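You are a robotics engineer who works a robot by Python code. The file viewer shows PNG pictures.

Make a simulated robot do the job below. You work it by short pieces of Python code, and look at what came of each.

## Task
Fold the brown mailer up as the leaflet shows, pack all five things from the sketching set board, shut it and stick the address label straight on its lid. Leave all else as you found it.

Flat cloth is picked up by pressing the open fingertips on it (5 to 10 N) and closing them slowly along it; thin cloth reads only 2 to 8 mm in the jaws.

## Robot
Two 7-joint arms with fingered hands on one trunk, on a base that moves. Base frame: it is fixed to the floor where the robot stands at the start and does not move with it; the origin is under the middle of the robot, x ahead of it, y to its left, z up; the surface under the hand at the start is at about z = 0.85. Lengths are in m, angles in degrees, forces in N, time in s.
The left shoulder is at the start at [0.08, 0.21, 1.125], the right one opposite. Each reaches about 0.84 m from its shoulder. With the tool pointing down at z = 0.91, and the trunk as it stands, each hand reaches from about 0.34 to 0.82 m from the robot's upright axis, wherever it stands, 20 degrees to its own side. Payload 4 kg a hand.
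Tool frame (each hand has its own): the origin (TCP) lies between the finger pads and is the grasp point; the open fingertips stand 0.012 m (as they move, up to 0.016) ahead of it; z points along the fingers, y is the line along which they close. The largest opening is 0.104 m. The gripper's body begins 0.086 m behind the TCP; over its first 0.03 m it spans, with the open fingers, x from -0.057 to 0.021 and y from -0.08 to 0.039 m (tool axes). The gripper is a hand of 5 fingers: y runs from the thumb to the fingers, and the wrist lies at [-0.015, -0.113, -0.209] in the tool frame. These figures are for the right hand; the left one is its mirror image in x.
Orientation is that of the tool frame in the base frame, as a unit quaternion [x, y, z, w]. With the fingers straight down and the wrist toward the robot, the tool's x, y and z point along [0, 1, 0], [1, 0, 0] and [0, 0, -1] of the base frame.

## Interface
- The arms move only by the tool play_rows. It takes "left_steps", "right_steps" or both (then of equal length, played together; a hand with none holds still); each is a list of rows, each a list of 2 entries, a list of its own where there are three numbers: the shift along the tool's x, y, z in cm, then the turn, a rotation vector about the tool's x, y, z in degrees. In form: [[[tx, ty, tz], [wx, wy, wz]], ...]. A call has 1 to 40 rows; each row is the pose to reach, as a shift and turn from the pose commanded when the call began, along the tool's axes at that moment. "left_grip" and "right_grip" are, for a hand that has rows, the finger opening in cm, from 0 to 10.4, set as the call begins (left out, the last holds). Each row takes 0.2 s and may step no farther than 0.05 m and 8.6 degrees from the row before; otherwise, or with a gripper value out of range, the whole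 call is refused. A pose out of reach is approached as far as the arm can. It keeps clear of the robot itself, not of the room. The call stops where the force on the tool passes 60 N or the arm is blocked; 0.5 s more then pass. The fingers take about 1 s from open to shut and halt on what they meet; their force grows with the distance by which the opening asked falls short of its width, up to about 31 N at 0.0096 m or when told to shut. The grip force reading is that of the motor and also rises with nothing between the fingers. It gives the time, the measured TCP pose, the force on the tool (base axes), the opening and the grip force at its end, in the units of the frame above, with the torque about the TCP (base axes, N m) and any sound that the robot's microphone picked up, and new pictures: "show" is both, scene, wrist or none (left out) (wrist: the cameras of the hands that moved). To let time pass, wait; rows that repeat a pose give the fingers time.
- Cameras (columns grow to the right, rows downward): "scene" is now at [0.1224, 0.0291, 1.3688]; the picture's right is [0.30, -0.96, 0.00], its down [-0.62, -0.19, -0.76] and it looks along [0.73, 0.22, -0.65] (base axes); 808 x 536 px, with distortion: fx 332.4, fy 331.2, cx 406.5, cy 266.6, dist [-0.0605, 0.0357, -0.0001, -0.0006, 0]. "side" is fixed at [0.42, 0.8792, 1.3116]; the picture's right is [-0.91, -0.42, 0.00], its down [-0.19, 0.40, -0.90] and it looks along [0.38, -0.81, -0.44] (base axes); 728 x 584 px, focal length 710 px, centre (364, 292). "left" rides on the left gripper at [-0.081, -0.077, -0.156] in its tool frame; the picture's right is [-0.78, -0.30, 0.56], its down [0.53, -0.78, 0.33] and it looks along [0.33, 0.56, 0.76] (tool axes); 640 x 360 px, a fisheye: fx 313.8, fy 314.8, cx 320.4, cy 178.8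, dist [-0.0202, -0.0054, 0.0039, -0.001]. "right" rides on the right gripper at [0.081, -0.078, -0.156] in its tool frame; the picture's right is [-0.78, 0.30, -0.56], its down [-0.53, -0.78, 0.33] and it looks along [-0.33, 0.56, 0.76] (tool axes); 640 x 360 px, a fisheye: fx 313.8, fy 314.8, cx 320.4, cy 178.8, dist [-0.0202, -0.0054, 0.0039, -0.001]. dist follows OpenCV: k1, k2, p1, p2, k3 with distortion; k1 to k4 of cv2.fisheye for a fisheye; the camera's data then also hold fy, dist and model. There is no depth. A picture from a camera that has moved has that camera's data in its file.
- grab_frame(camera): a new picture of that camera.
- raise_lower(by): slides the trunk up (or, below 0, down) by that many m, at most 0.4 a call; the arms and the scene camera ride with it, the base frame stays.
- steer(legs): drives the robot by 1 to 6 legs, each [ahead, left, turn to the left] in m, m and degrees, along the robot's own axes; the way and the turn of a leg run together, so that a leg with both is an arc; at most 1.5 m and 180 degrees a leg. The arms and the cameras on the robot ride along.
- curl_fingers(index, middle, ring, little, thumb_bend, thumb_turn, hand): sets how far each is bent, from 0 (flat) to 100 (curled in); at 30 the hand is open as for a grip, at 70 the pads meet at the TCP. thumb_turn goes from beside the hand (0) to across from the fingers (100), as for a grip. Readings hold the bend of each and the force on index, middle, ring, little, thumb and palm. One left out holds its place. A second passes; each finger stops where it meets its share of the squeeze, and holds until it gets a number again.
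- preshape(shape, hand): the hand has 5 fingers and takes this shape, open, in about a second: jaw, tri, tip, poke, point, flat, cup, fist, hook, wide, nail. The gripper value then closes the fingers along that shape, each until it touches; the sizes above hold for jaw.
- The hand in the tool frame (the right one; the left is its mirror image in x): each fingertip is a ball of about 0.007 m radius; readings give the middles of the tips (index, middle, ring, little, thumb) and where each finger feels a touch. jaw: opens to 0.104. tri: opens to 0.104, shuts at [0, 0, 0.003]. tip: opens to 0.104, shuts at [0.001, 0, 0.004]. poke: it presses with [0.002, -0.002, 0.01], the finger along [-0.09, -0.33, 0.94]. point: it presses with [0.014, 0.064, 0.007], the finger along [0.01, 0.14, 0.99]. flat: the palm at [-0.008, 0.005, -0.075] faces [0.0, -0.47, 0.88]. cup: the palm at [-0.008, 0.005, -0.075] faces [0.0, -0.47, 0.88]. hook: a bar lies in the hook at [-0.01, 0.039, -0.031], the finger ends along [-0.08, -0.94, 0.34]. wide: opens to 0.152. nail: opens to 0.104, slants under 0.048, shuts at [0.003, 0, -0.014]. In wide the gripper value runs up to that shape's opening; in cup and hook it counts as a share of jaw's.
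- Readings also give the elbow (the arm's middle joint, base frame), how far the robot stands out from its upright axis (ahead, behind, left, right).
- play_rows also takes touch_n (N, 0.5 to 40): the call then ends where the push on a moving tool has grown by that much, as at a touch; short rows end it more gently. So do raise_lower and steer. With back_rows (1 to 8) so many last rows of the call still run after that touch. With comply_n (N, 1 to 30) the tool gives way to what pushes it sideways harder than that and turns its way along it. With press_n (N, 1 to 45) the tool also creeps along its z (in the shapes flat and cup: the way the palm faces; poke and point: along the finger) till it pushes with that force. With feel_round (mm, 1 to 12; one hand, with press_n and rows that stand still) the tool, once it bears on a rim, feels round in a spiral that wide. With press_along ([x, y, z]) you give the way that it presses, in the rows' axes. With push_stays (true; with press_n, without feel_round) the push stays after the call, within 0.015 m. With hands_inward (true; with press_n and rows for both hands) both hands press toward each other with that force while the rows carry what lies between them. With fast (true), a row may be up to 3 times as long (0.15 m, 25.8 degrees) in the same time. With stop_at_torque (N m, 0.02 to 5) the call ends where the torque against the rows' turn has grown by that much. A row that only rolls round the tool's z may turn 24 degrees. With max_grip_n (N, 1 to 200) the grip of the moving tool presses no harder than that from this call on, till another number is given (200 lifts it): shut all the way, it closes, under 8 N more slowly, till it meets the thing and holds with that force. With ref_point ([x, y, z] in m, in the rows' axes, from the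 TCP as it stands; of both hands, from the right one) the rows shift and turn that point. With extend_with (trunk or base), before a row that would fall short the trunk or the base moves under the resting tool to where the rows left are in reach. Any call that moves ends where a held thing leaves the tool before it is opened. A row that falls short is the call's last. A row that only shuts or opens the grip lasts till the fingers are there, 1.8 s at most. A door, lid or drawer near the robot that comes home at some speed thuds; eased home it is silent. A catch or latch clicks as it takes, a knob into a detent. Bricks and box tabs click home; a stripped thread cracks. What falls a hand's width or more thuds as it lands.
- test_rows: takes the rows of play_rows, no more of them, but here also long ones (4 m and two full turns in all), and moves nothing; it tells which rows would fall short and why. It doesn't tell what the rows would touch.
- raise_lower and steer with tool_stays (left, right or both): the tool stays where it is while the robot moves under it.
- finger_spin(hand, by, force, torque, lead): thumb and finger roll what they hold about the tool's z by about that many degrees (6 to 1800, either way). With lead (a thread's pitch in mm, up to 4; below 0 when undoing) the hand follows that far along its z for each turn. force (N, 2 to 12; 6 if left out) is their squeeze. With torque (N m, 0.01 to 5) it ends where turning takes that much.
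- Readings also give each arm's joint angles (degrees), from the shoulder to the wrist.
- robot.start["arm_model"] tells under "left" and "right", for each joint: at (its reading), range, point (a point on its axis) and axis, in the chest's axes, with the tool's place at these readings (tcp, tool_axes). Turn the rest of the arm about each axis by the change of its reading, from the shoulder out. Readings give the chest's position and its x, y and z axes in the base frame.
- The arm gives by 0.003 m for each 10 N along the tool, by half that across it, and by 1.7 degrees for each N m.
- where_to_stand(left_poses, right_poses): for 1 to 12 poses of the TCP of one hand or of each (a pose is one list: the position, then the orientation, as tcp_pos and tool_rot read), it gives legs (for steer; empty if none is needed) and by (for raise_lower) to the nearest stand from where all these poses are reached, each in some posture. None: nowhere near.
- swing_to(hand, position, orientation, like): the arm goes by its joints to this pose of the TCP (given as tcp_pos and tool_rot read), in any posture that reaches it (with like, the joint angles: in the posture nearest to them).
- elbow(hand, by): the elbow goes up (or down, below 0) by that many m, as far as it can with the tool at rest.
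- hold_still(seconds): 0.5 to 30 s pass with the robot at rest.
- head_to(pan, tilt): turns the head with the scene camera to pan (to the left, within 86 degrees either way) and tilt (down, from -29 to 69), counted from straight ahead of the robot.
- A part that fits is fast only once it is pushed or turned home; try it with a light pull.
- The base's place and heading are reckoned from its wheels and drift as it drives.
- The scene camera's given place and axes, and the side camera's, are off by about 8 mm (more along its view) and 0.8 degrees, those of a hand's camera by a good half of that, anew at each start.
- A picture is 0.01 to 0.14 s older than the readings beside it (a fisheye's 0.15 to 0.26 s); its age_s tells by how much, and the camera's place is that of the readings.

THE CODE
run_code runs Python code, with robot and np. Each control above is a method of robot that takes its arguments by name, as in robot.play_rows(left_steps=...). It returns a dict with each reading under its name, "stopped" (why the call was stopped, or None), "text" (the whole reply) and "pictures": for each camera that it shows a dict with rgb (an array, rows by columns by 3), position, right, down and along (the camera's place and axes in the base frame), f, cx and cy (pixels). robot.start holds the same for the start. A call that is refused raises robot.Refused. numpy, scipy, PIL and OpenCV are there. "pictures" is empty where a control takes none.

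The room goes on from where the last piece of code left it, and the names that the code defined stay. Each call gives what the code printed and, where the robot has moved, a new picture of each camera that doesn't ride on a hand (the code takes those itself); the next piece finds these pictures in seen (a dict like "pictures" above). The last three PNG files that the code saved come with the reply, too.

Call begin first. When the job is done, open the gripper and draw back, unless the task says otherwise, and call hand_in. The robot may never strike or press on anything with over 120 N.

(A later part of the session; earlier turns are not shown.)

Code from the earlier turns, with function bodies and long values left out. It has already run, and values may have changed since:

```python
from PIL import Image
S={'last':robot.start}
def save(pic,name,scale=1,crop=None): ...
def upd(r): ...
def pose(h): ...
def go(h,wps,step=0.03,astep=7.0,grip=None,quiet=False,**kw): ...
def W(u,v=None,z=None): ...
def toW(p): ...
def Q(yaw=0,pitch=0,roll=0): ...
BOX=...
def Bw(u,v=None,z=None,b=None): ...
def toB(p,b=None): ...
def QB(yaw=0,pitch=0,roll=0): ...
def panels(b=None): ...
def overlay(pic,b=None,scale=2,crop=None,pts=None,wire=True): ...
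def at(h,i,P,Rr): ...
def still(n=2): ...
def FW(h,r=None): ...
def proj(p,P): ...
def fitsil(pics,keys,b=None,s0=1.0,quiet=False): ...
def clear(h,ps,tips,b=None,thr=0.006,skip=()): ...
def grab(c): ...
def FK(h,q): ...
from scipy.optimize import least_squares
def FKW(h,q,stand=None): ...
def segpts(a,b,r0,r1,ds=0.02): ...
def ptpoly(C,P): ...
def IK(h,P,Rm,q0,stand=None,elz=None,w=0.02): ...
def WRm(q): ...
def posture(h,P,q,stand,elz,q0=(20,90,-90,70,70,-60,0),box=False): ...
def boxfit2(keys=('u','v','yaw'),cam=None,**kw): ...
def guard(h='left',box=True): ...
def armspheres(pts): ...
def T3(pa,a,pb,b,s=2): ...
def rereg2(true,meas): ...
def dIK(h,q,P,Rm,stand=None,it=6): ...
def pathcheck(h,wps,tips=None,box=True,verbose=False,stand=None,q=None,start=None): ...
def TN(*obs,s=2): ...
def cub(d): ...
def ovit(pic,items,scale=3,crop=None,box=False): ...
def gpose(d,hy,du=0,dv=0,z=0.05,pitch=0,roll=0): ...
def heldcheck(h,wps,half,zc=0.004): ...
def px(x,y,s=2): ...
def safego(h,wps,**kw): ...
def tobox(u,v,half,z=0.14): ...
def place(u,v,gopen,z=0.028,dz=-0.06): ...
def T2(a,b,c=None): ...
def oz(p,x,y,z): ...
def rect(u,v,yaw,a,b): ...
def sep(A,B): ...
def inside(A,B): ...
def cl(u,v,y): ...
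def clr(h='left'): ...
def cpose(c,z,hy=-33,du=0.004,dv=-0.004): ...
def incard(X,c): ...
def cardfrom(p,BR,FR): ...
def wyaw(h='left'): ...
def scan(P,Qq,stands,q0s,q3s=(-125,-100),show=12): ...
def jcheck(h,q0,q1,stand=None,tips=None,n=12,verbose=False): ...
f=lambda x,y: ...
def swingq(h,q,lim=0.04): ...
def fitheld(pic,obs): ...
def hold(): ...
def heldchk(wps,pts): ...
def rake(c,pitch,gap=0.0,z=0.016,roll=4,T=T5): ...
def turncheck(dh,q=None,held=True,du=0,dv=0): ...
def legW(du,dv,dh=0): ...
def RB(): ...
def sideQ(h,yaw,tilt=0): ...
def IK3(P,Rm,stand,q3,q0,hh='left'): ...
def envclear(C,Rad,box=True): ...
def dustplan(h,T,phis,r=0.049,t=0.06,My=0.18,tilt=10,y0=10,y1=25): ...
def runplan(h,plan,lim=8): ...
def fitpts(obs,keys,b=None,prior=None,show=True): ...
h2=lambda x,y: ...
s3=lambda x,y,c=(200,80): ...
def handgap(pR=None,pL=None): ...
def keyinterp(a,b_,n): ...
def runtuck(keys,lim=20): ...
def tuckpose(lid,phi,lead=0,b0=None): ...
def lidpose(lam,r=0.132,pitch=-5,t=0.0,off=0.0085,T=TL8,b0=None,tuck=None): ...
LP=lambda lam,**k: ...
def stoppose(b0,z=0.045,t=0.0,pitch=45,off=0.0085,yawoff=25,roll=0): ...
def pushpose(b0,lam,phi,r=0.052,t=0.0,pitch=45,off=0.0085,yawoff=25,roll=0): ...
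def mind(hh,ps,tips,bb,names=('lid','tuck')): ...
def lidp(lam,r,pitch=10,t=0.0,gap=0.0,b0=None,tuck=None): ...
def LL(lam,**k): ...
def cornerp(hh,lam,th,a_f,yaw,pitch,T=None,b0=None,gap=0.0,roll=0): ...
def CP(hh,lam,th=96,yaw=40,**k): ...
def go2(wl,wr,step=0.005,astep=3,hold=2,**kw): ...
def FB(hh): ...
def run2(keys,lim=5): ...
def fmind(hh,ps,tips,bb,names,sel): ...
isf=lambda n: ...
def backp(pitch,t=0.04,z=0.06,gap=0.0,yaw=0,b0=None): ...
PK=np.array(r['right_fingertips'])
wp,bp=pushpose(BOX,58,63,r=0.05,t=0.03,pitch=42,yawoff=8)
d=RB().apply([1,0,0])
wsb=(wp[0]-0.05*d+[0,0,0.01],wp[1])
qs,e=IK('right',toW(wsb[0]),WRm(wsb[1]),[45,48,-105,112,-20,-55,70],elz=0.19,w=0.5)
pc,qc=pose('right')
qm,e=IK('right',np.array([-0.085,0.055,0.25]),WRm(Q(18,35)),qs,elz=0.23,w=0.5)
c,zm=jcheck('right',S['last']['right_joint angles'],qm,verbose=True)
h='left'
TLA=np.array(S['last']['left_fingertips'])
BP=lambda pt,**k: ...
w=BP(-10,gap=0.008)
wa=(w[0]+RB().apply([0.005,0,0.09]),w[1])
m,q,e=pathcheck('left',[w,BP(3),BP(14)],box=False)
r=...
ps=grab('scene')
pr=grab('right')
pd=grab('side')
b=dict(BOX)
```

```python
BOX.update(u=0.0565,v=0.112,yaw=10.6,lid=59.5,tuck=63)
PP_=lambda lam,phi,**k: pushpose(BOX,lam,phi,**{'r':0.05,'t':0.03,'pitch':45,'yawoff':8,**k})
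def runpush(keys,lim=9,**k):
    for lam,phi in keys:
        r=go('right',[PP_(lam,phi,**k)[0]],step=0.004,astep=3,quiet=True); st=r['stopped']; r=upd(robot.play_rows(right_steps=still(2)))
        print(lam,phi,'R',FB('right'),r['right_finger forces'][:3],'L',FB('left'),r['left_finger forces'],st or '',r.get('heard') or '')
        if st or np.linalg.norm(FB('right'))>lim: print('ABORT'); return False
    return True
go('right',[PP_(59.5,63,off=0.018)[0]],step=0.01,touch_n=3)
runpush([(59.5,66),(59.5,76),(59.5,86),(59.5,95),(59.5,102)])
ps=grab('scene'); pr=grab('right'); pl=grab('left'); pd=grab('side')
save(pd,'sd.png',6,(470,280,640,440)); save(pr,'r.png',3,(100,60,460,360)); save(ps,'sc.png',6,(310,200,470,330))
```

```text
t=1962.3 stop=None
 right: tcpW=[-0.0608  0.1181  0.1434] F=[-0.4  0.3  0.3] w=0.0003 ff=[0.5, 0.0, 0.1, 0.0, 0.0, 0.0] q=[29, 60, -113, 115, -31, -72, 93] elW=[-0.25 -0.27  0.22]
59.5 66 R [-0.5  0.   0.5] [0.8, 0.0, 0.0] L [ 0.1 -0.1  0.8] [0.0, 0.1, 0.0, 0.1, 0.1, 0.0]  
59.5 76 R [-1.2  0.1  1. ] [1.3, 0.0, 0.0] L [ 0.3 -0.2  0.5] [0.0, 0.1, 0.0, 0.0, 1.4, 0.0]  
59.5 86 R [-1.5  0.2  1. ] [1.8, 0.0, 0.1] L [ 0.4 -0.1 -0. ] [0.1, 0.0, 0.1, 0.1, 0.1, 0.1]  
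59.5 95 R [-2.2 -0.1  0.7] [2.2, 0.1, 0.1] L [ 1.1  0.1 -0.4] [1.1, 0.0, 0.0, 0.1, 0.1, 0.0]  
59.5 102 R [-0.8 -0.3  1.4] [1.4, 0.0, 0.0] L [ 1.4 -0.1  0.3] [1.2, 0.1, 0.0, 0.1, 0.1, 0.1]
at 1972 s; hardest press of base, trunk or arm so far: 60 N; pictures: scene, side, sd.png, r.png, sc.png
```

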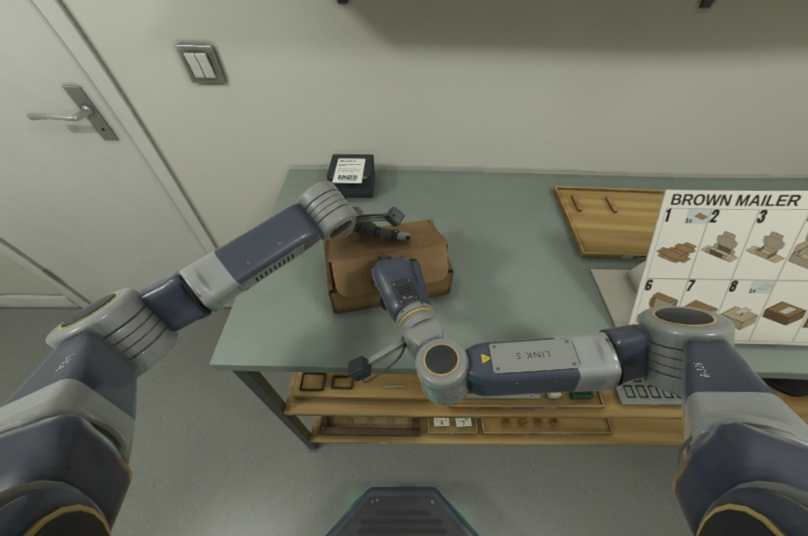

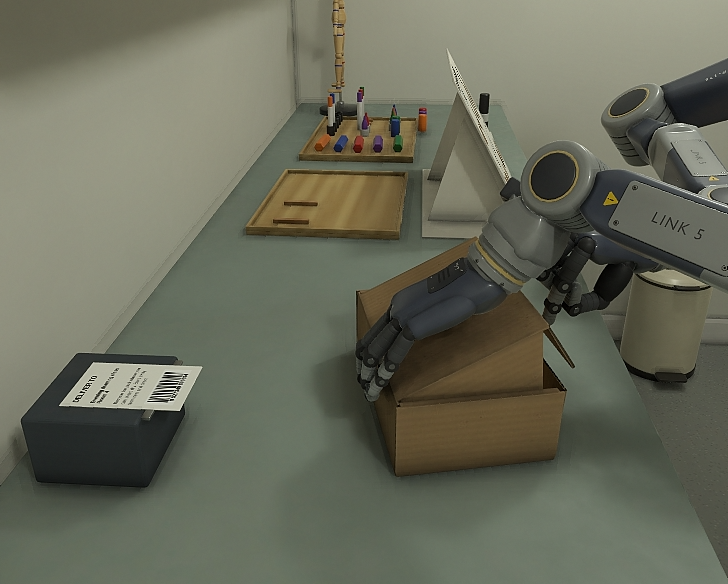

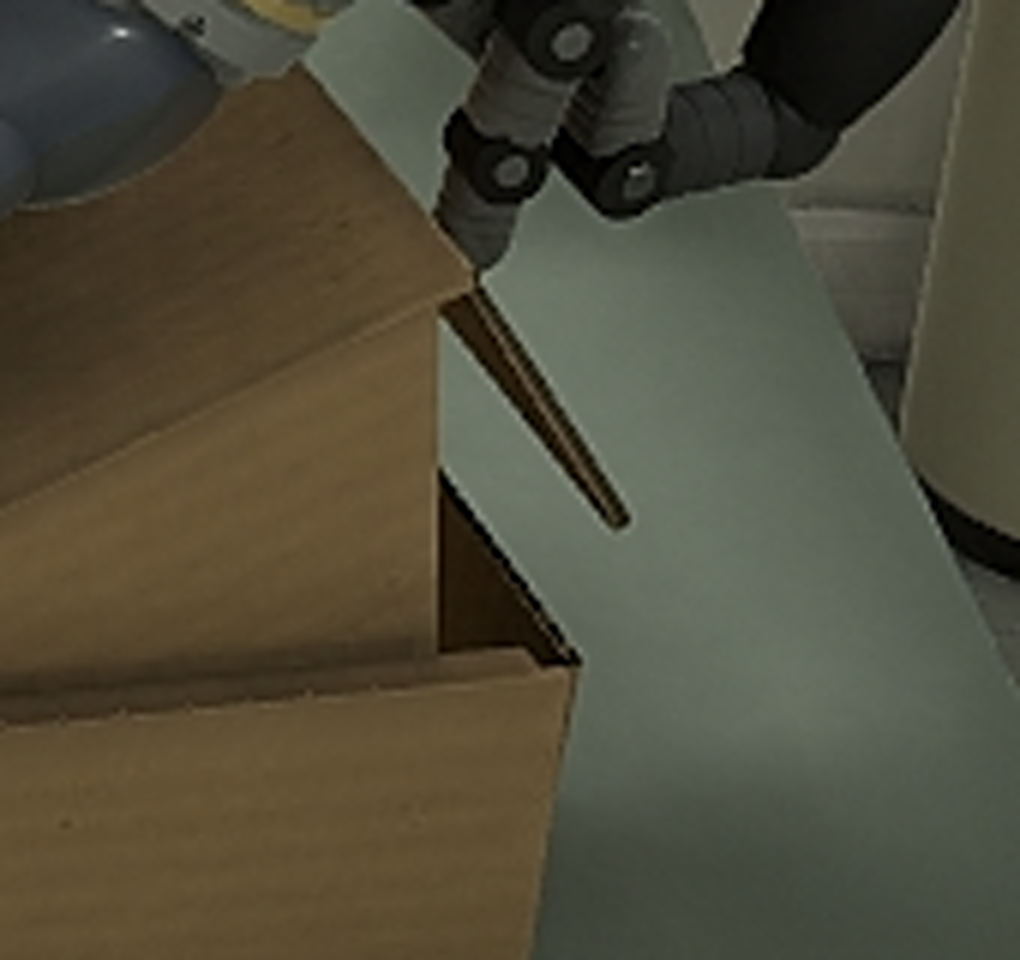

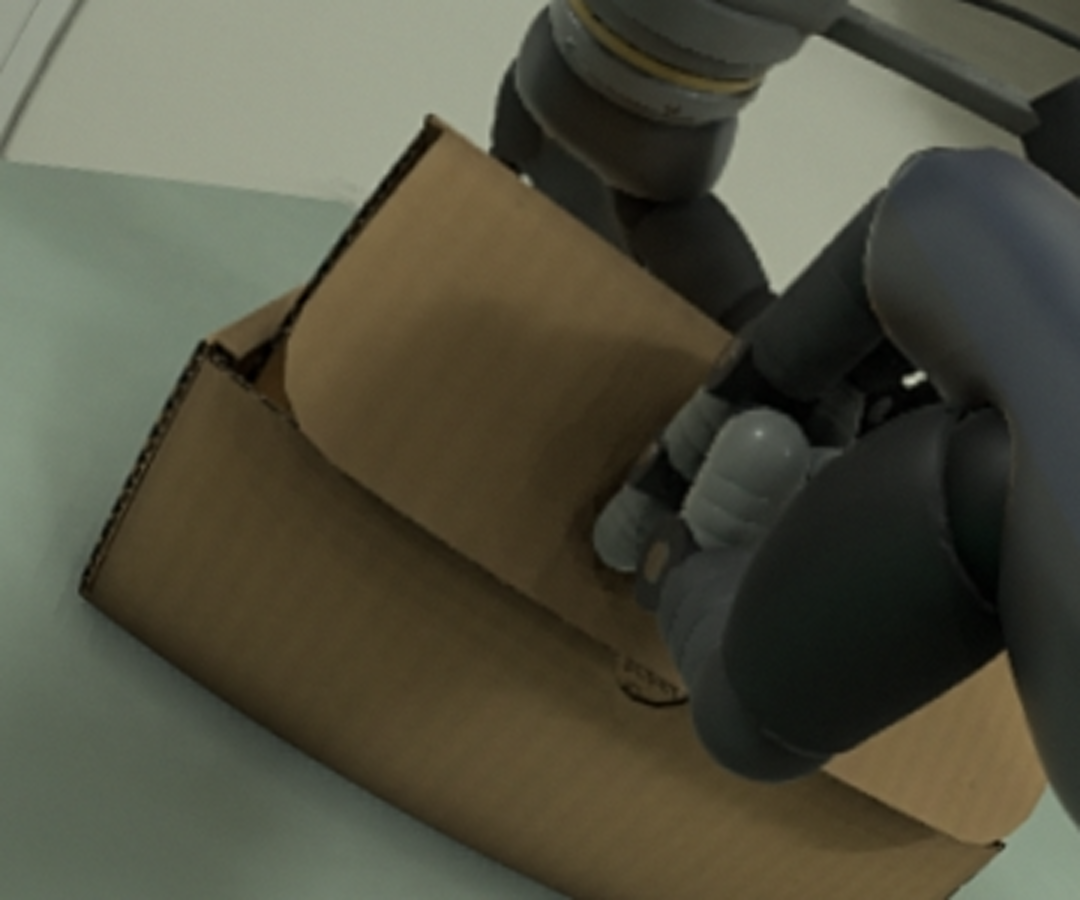

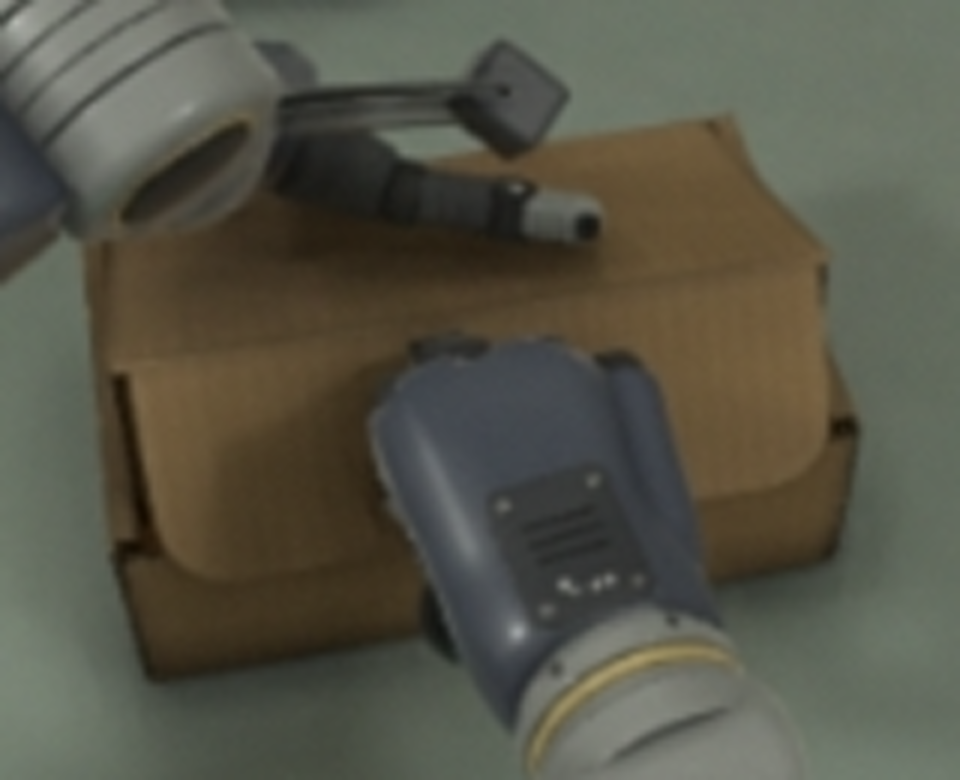

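```python
def sidefit(pic,obs,b0=None):
    b=dict(b0 or BOX)
    def pts(bb):
        P=panels(bb); F=panels.FR; g=lambda n,r,t,o=0:F[n][0]+F[n][1]@np.array([r,t,-o])
        return {'tb':g('sL',0.079,0.0815,0.0015),'bb':g('sL',-0.001,0.0815,0.0015),'bf':g('sL',-0.001,-0.0815,0.0015),'tf':g('front',0.0775,0.123,0.0015),'ridge':g('lid',0.156,0.110,0.0015),'tip':g('tuck',0.0705,0.093),'farridge':g('lid',0.156,-0.112,0.0015)}
    def f(x):
        p=pts({**b,'lid':x[0],'tuck':x[1]}); return np.concatenate([proj(pic,p[k][None])[0]+x[2:4]-np.array(v) for k,v in obs.items()])
    so=least_squares(f,[b['lid'],b['tuck'],0,0]); print('sidefit lid %.1f tuck %.1f off'%tuple(so.x[:2]),np.round(so.x[2:],1),'res',np.round(so.fun,1)); b['lid'],b['tuck']=so.x[:2]; return b
b=sidefit(pd,{'tb':(397,405),'bb':(395,474.5),'bf':(556,458),'tf':(566.3,390),'ridge':(549.3,326.3),'tip':(573.5,367)})
b2=dict(b); fitsil([ps,pr],['u','v','yaw','lid'],b2)
print('tip',np.round(toB(panels(b)['tuck'][3],b),4),'finger',np.round(toB(pose('right')[0]+pose('right')[1].apply(S['last']['right_fingertips'][0]),b2),4))
panels(b2); o,M=panels.FR['tuck']; print('finger in tuck frame',np.round((pose('right')[0]+pose('right')[1].apply(S['last']['right_fingertips'][0])-o)@M,4))
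Image.fromarray(overlay(pr,b=b2,scale=3,crop=(100,60,460,360))).save('r.png'); Image.fromarray(overlay(ps,b=b2,scale=6,crop=(310,200,470,330))).save('sc.png')
```

```text
sidefit lid 67.6 tuck 77.1 off [-12.1  -7. ] res [-1.3  1.6 -1.3  1.8  0.2 -1.3  2.5 -2.1 -0.3 -0.1  0.2  0.2]
sil {'u': 0.0615, 'v': 0.112, 'yaw': 9.8, 'lid': 63.8}
tip [-0.1049 -0.09    0.0779] finger [-0.0987  0.0307  0.1046]
finger in tuck frame [ 0.057   0.0307 -0.0047]
at 1972 s; hardest press of base, trunk or arm so far: 60 N; pictures: r.png, sc.png
```

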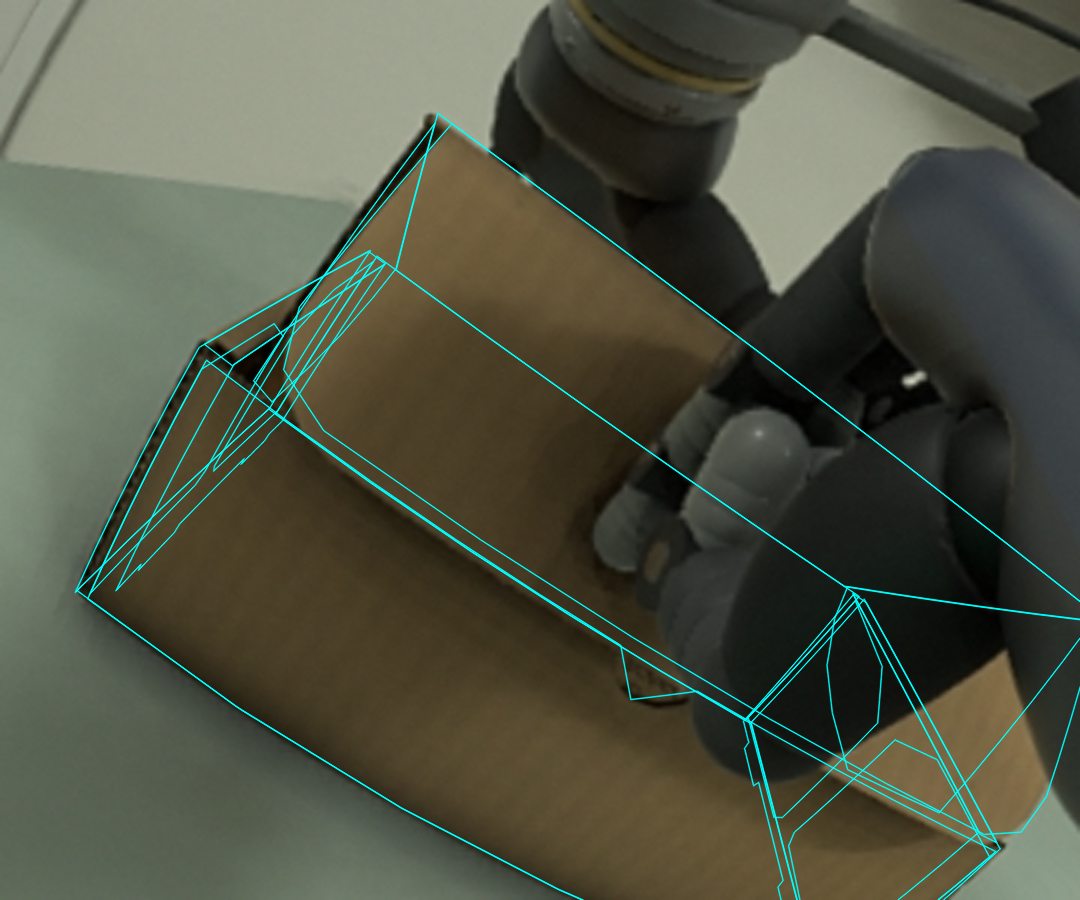

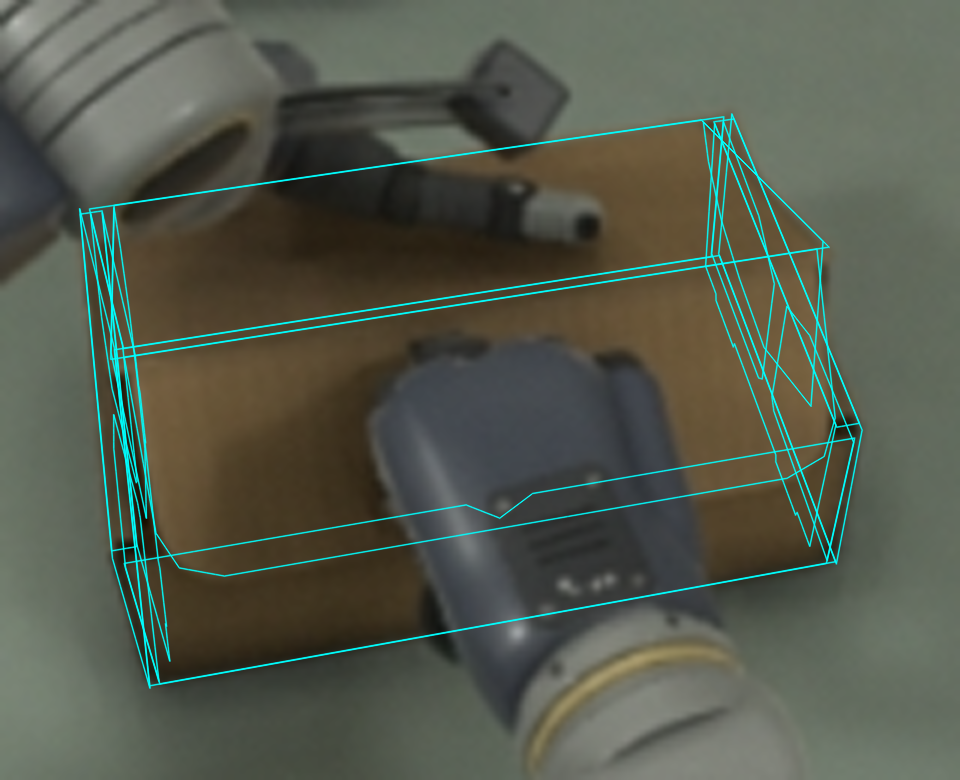

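```python
BOXL=dict(BOX); BOX.update(u=0.0615,yaw=9.9,lid=65,tuck=80)
def FP(u,z,t=0.03,pitch=50,yawoff=8): return at('right',PK[0],Bw(u,t,z-BOX['z']),QB(yawoff,pitch))
def rep(tag):
    r=upd(robot.play_rows(right_steps=still(2))); print(tag,'R',FB('right'),r['right_finger forces'][:3],'L',FB('left'),r['left_finger forces'],r['stopped'] or '',r.get('heard') or '')
go('left',[BP(-2.5,b0=BOXL)],step=0.004,astep=1.5,quiet=True)
go('right',[FP(-0.118,0.116,pitch=45),FP(-0.138,0.11,pitch=48),FP(-0.138,0.078)],step=0.006,astep=3,quiet=True,touch_n=3); rep('low')
pd=grab('side'); save(pd,'sd0.png',6,(490,270,660,430))
go('right',[FP(-0.112,0.078)],step=0.004,quiet=True); rep('in')
go('right',[FP(-0.108,0.091)],step=0.003,quiet=True); rep('up')
pd=grab('side'); pr=grab('right'); save(pd,'sd.png',6,(490,270,660,430)); save(pr,'r.png',3,(100,60,460,360))
```

```text
low R [ 0.2 -0.2  0.1] [0.1, 0.0, 0.0] L [ 0.7 -0.1 -0.1] [0.6, 0.0, 0.0, 0.0, 0.7, 0.0] stopped in row 2 (left hand): the held thing left the tool; the commanded pose is now the measured one 
in R [-0.2 -0.6 -0.1] [0.1, 0.0, 0.0] L [0.5 0.1 0.4] [0.6, 0.0, 0.1, 0.1, 0.9, 0.1] stopped in row 2 (left hand): the held thing left the tool; the commanded pose is now the measured one 
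up R [-0.1 -0.2  0.2] [0.1, 0.0, 0.0] L [ 0.4 -0.1  0.6] [0.6, 0.1, 0.0, 0.1, 1.1, 0.1] stopped in row 2 (left hand): the held thing left the tool; the commanded pose is now the measured one
at 1981 s; hardest press of base, trunk or arm so far: 60 N; pictures: scene, side, sd0.png, sd.png, r.png
```

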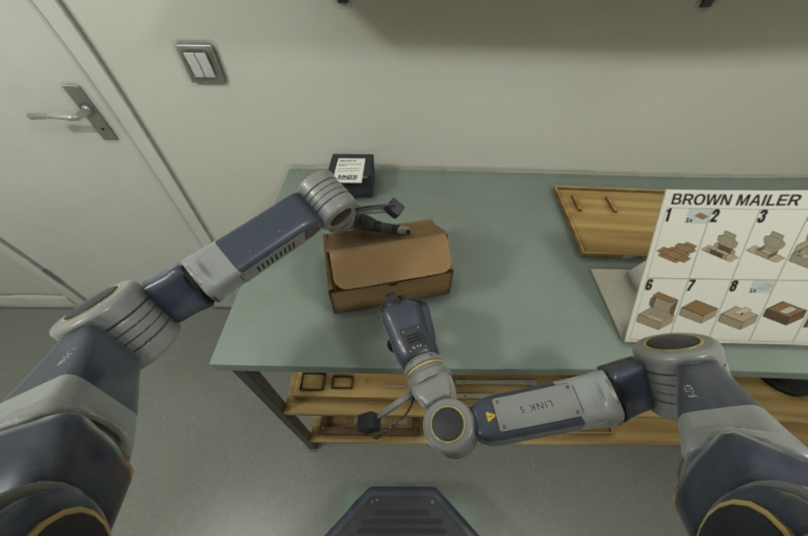

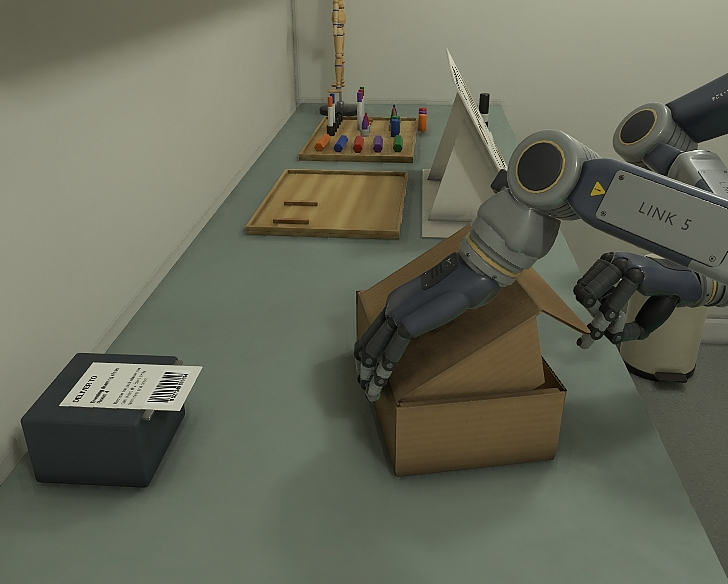

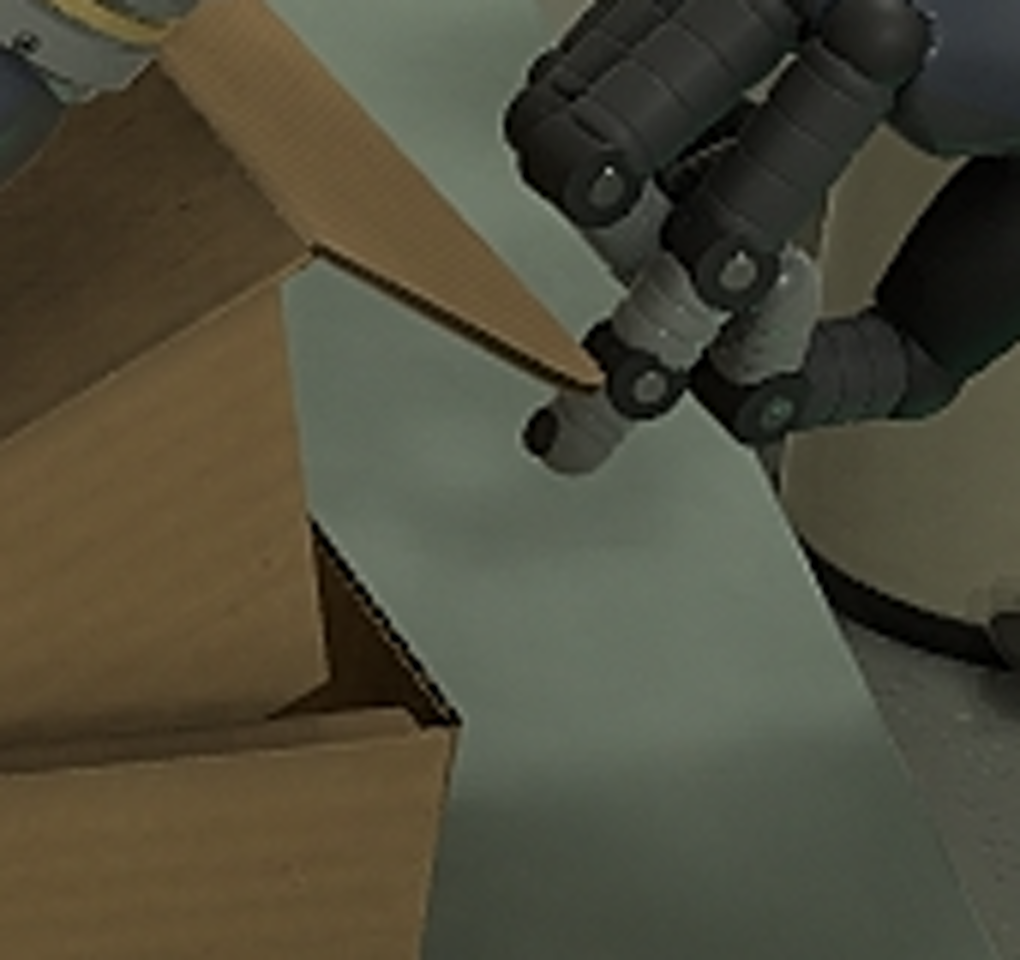

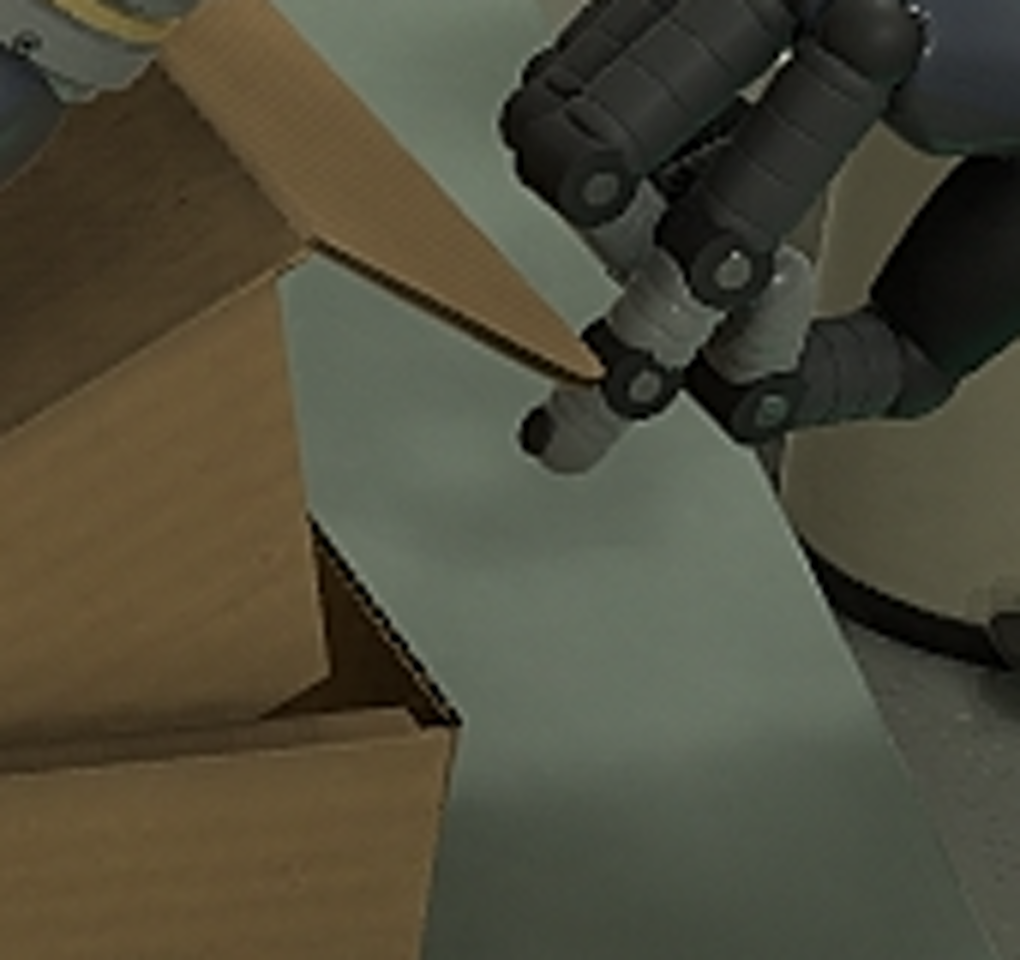

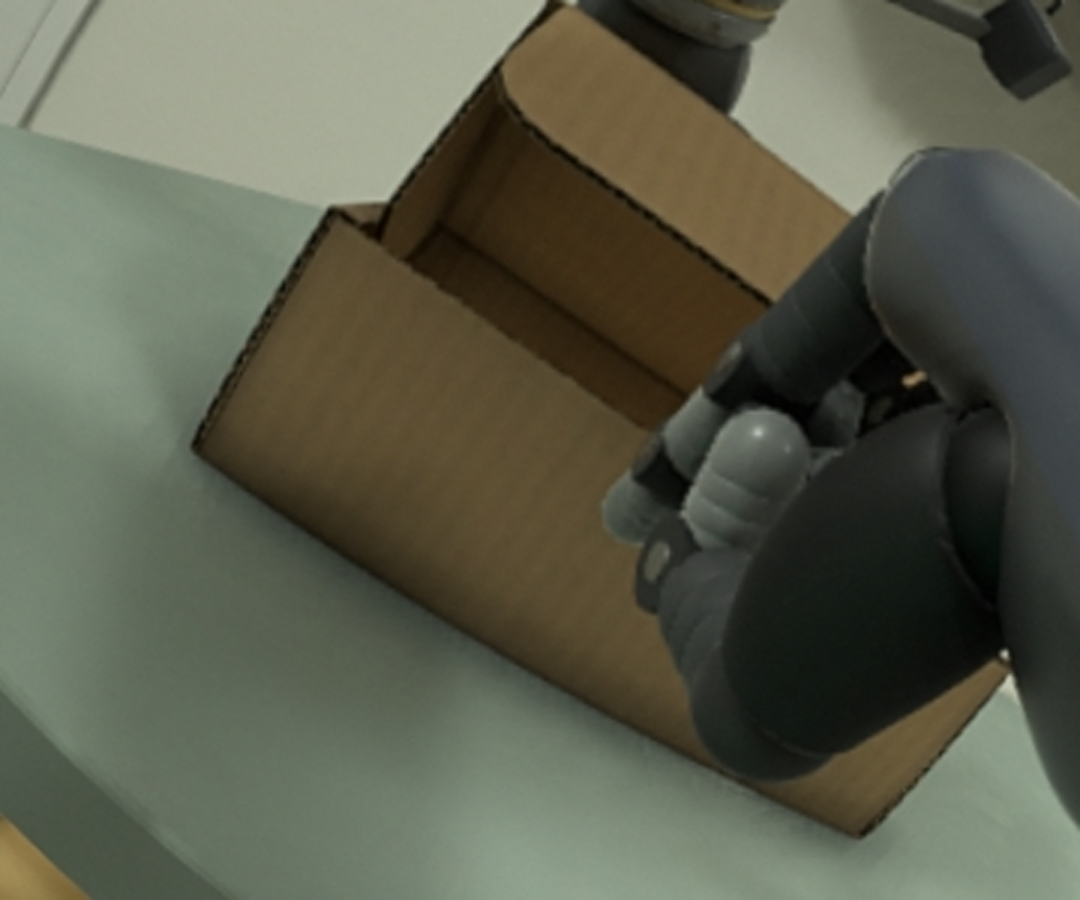

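```python
print(S['last']['text'][:1500])
pc,qc=pose('left'); r=go('left',[(pc+RB().apply([0.002,0,0]),qc)],step=0.002); 
rep('a'); rep('b'); r=upd(robot.play_rows(right_steps=still(6))); print(r['stopped'])
print(np.round(toB(pose('right')[0]+pose('right')[1].apply(S['last']['right_fingertips'][0])),4),S['last']['right_fingertips'][0],PK[0])
```

```text
time_s: 1980.9
left_tcp_pos: [0.6241, 0.2985, 0.9164]
left_tool_rot: [0.562, 0.827, -0.017, -0.012]
left_ft_force: [1.0, 0.8, 0.5]
left_mean force: [0.36, 0.16, 0.64]
left_ft_torque: [-0.12, 0.09, 0.1]
left_grip_width: 0.1485
left_finger_force: 0.6
left_shape: fingers
left_bend: [35.0, 36.0, 36.0, 36.0, 19.0, 5.0]
left_finger forces: [0.6, 0.1, 0.0, 0.1, 1.1, 0.1]
left_fingertips: [[-0.005, 0.0528, 0.0039], [0.0108, 0.0517, 0.0039], [0.0261, 0.0517, -0.0005], [0.044, 0.0517, -0.0163], [-0.1076, -0.0407, -0.0828]]
left_touch: [[-0.0089, 0.0444, -0.0152], -, -, -, [-0.108, -0.0437, -0.0772]]
left_joint angles: [25.5, 64.7, -75.9, 76.0, 35.8, -73.0, 50.0]
left_elbow: [0.2575, 0.4153, 1.0883]
right_tcp_pos: [0.4878, 0.1732, 0.9276]
right_tool_rot: [0.377, 0.825, 0.384, 0.174]
right_ft_force: [-0.1, -0.3, 0.5]
right_mean force: [0.04, -0.2, 0.18]
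right_ft_torque: [0.02, -0.03, -0.01]
right_grip_width: 0.0003
right_finger_force: 0.1
right_shape: poke
right_bend: [71.0, 93.0, 95.0, 96.0, 100.0, 100.0]
right_finger forces: [0.1, 0.0, 0.0, 0.1, 0.1, 0.0]
right_fingertips: [[0.002, -0.002, 0.003], [-0.0087, -0.0043, -0.047], [-0.0244, -0.0075, -0.0553], [-0.038, -0.0085, -0.0617], [0.0061, -0.0044, -0.0412]]
right_joint angles: [31.9, 51.4, -128.1, 106.8, -51.3, -75.0, 106.2]
right_elbow: [0.4592, -0.2483, 1.0452]
right joints allow a turn about the tool's z of: [300.0, -120.0]
trunk travel left (down, up): [-0.597, 0.243]
robot x, y, heading: [0.083, -0.0086, 20.0]
stands out: [0.693,
t=1981.7 stop=stopped in row 1 (left hand): the held thing left the tool; the commanded pose is now the measured one
 left: tcpW=[0.0886 0.1767 0.0681] F=[ 1.4 -0.9  1. ] w=0.1486 ff=[0.7, 0.0, 0.1, 0.0, 1.2, 0.0] q=[26, 65, -76, 76, 36, -73, 50] elW=[-0.2   0.43  0.24]
a R [ 0.6 -0.1 -0. ] [0.0, 0.1, 0.0] L [ 0.8 -0.6  0.4] [0.6, 0.0, 0.1, 0.0, 0.9, 0.0] stopped in row 2 (left hand): the held thing left the tool; the commanded pose is now the measured one 
b R [-0.7 -0.2 -0.4] [0.1, 0.0, 0.0] L [ 0.4  0.  -0. ] [0.6, 0.1, 0.0, 0.1, 1.0, 0.1] stopped in row 2 (left hand): the held thing left the tool; the commanded pose is now the measured one 
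stopped in row 2 (left hand): the held thing left the tool; the commanded pose is now the measured one
[-0.1441  0.0292  0.0726] [0.002, -0.002, 0.003] [0.0014 0.0067 0.005 ]
at 1984 s; hardest press of base, trunk or arm so far: 60 N; pictures: scene, side
```

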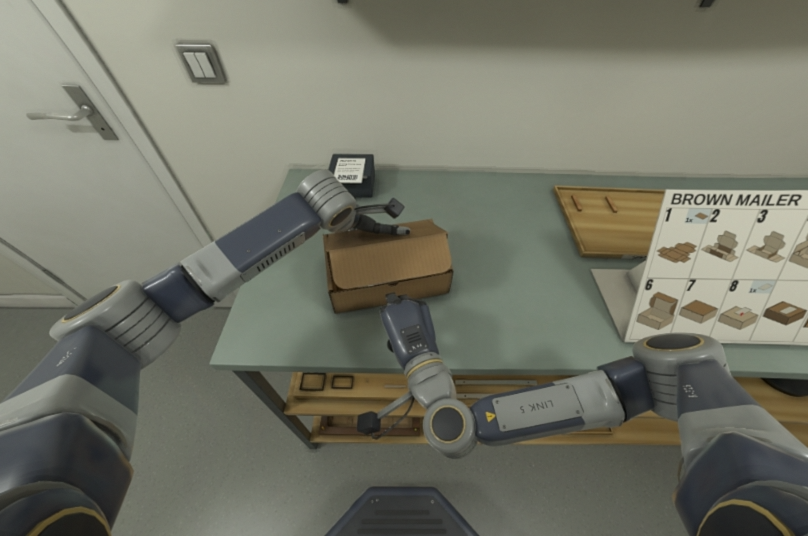

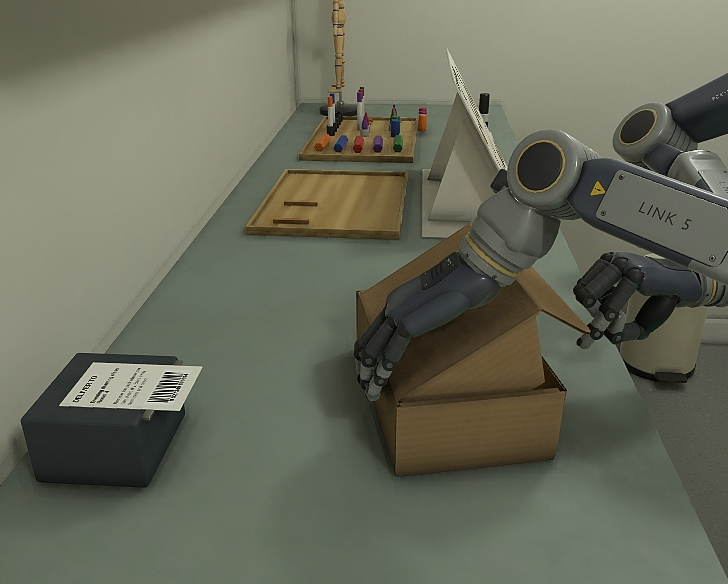

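```python
PK=np.array(S['last']['right_fingertips'])
def goto(hh,w,step=0.004,astep=2,lim=9,n=25,tol=0.0012):
    for i in range(n):
        r=go(hh,[w],step=step,astep=astep,quiet=True); st=r['stopped']
        if st is None: return r
        if 'held thing' not in st or np.linalg.norm(FW(hh))>lim: print('STOP',st); return r
        p,q=pose(hh)
        if np.linalg.norm(p-w[0])<tol and (q.inv()*w[1]).magnitude()<0.01: break
    print('goto loops',i+1,'err',np.round(np.linalg.norm(pose(hh)[0]-w[0]),4)); return r
pc,qc=pose('left'); r=goto('left',(pc+RB().apply([0.004,0,0]),qc),step=0.01); rep('free')
goto('right',FP(-0.118,0.088)); rep('1')
goto('right',FP(-0.106,0.090)); rep('2')
pd=grab('side'); pr=grab('right'); ps=grab('scene'); save(pd,'sd.png',6,(490,270,660,430))
b2=dict(BOX); b2.update(lid=56,tuck=66); fitsil([ps,pr],['u','v','yaw','lid'],b2); Image.fromarray(overlay(pr,b=b2,scale=3,crop=(100,30,460,360))).save('r.png')
```

```text
free R [ 0.2 -0.1 -0.2] [0.1, 0.0, 0.0] L [ 0.2 -0.1 -0. ] [0.1, 0.0, 0.0, 0.1, 0.5, 0.1]  
1 R [ 0.   0.2 -0.1] [0.0, 0.0, 0.0] L [0.2 0.3 0.1] [0.1, 0.0, 0.0, 0.1, 0.0, 0.1]  
2 R [-0.7  0.5  0.9] [0.0, 1.0, 0.1] L [-0.1 -0.2  0.1] [0.0, 0.1, 0.0, 0.0, 0.0, 0.0]  
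sil {'u': 0.0625, 'v': 0.113, 'yaw': 10.5, 'lid': 56.8}
at 1992 s; hardest press of base, trunk or arm so far: 60 N; pictures: scene, side, sd.png, r.png
```

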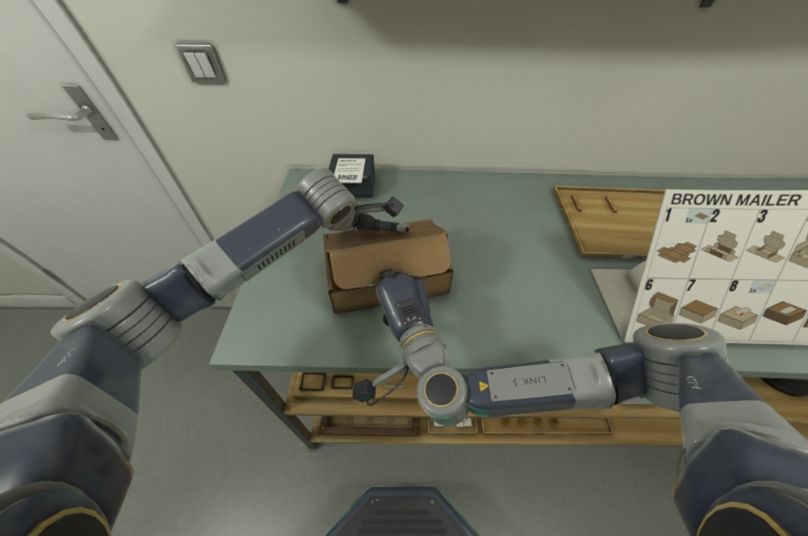

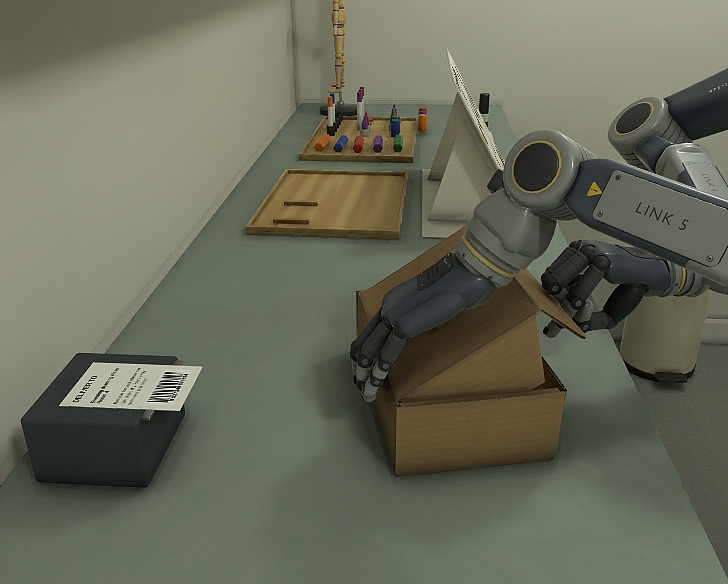

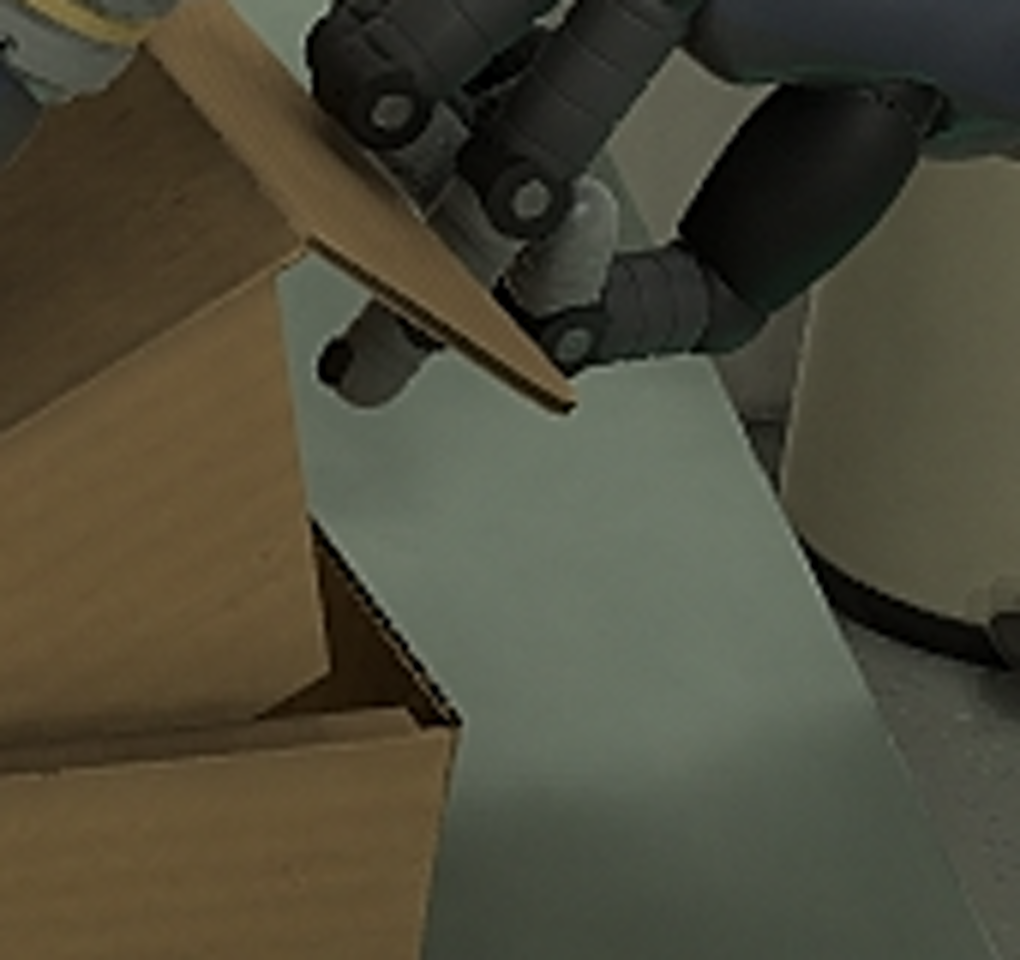

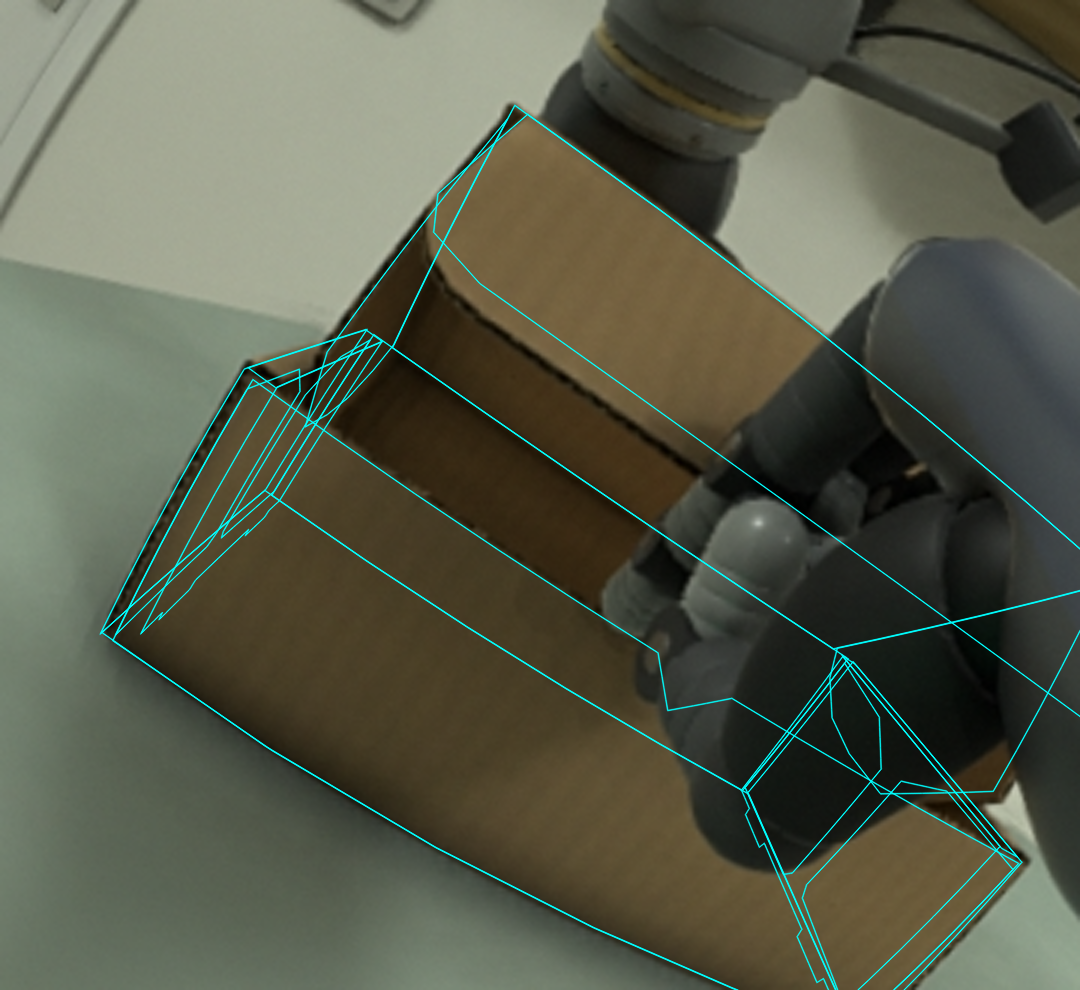

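```python
BOX.update(u=0.0625,v=0.113,yaw=10.4,lid=56.8,tuck=72)
for u in (-0.100,-0.093,-0.087,-0.082):
    goto('right',FP(u,0.0905)); rep(u)
    if np.linalg.norm(FB('right'))>8: break
pd=grab('side'); pr=grab('right'); ps=grab('scene'); save(pd,'sd.png',6,(490,270,660,430))
b2=dict(BOX); b2.update(lid=56,tuck=95); fitsil([ps,pr],['u','v','yaw','lid'],b2); Image.fromarray(overlay(pr,b=b2,scale=3,crop=(100,30,460,360))).save('r.png'); print(S['last']['right_fingertips'][0],S['last'].get('right_touch'))
```

```text
-0.1 R [-0.6  0.1  0.1] [0.7, 0.7, 0.0] L [ 0.1 -0.1  0.1] [0.0, 0.1, 0.0, 0.0, 0.0, 0.0]  
-0.093 R [-1.5  0.4 -0.2] [0.1, 1.3, 0.1] L [ 1.4 -0.6  2.1] [1.2, 0.0, 0.1, 0.0, 0.0, 0.1]  
-0.087 R [-2.7 -0.3 -0.6] [5.0, 0.1, 0.1] L [ 1.9 -0.8  2. ] [1.1, 0.0, 0.1, 0.0, 5.2, 0.0] stopped in row 2 (left hand): the held thing left the tool; the commanded pose is now the measured one 
goto loops 6 err 0.001
-0.082 R [-2.1 -0.6  0.5] [3.6, 0.1, 0.0] L [ 2.  -0.4  1.7] [1.4, 0.1, 0.0, 0.1, 2.3, 0.0] stopped in row 2 (left hand): the held thing left the tool; the commanded pose is now the measured one 
sil {'u': 0.0675, 'v': 0.1155, 'yaw': 8.3, 'lid': 51.9}
[0.0018, -0.0005, 0.0036] [[0.0034, 0.0168, -0.0203], None, None, None, None]
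at 2005 s; hardest press of base, trunk or arm so far: 60 N; pictures: scene, side, sd.png, r.png
```

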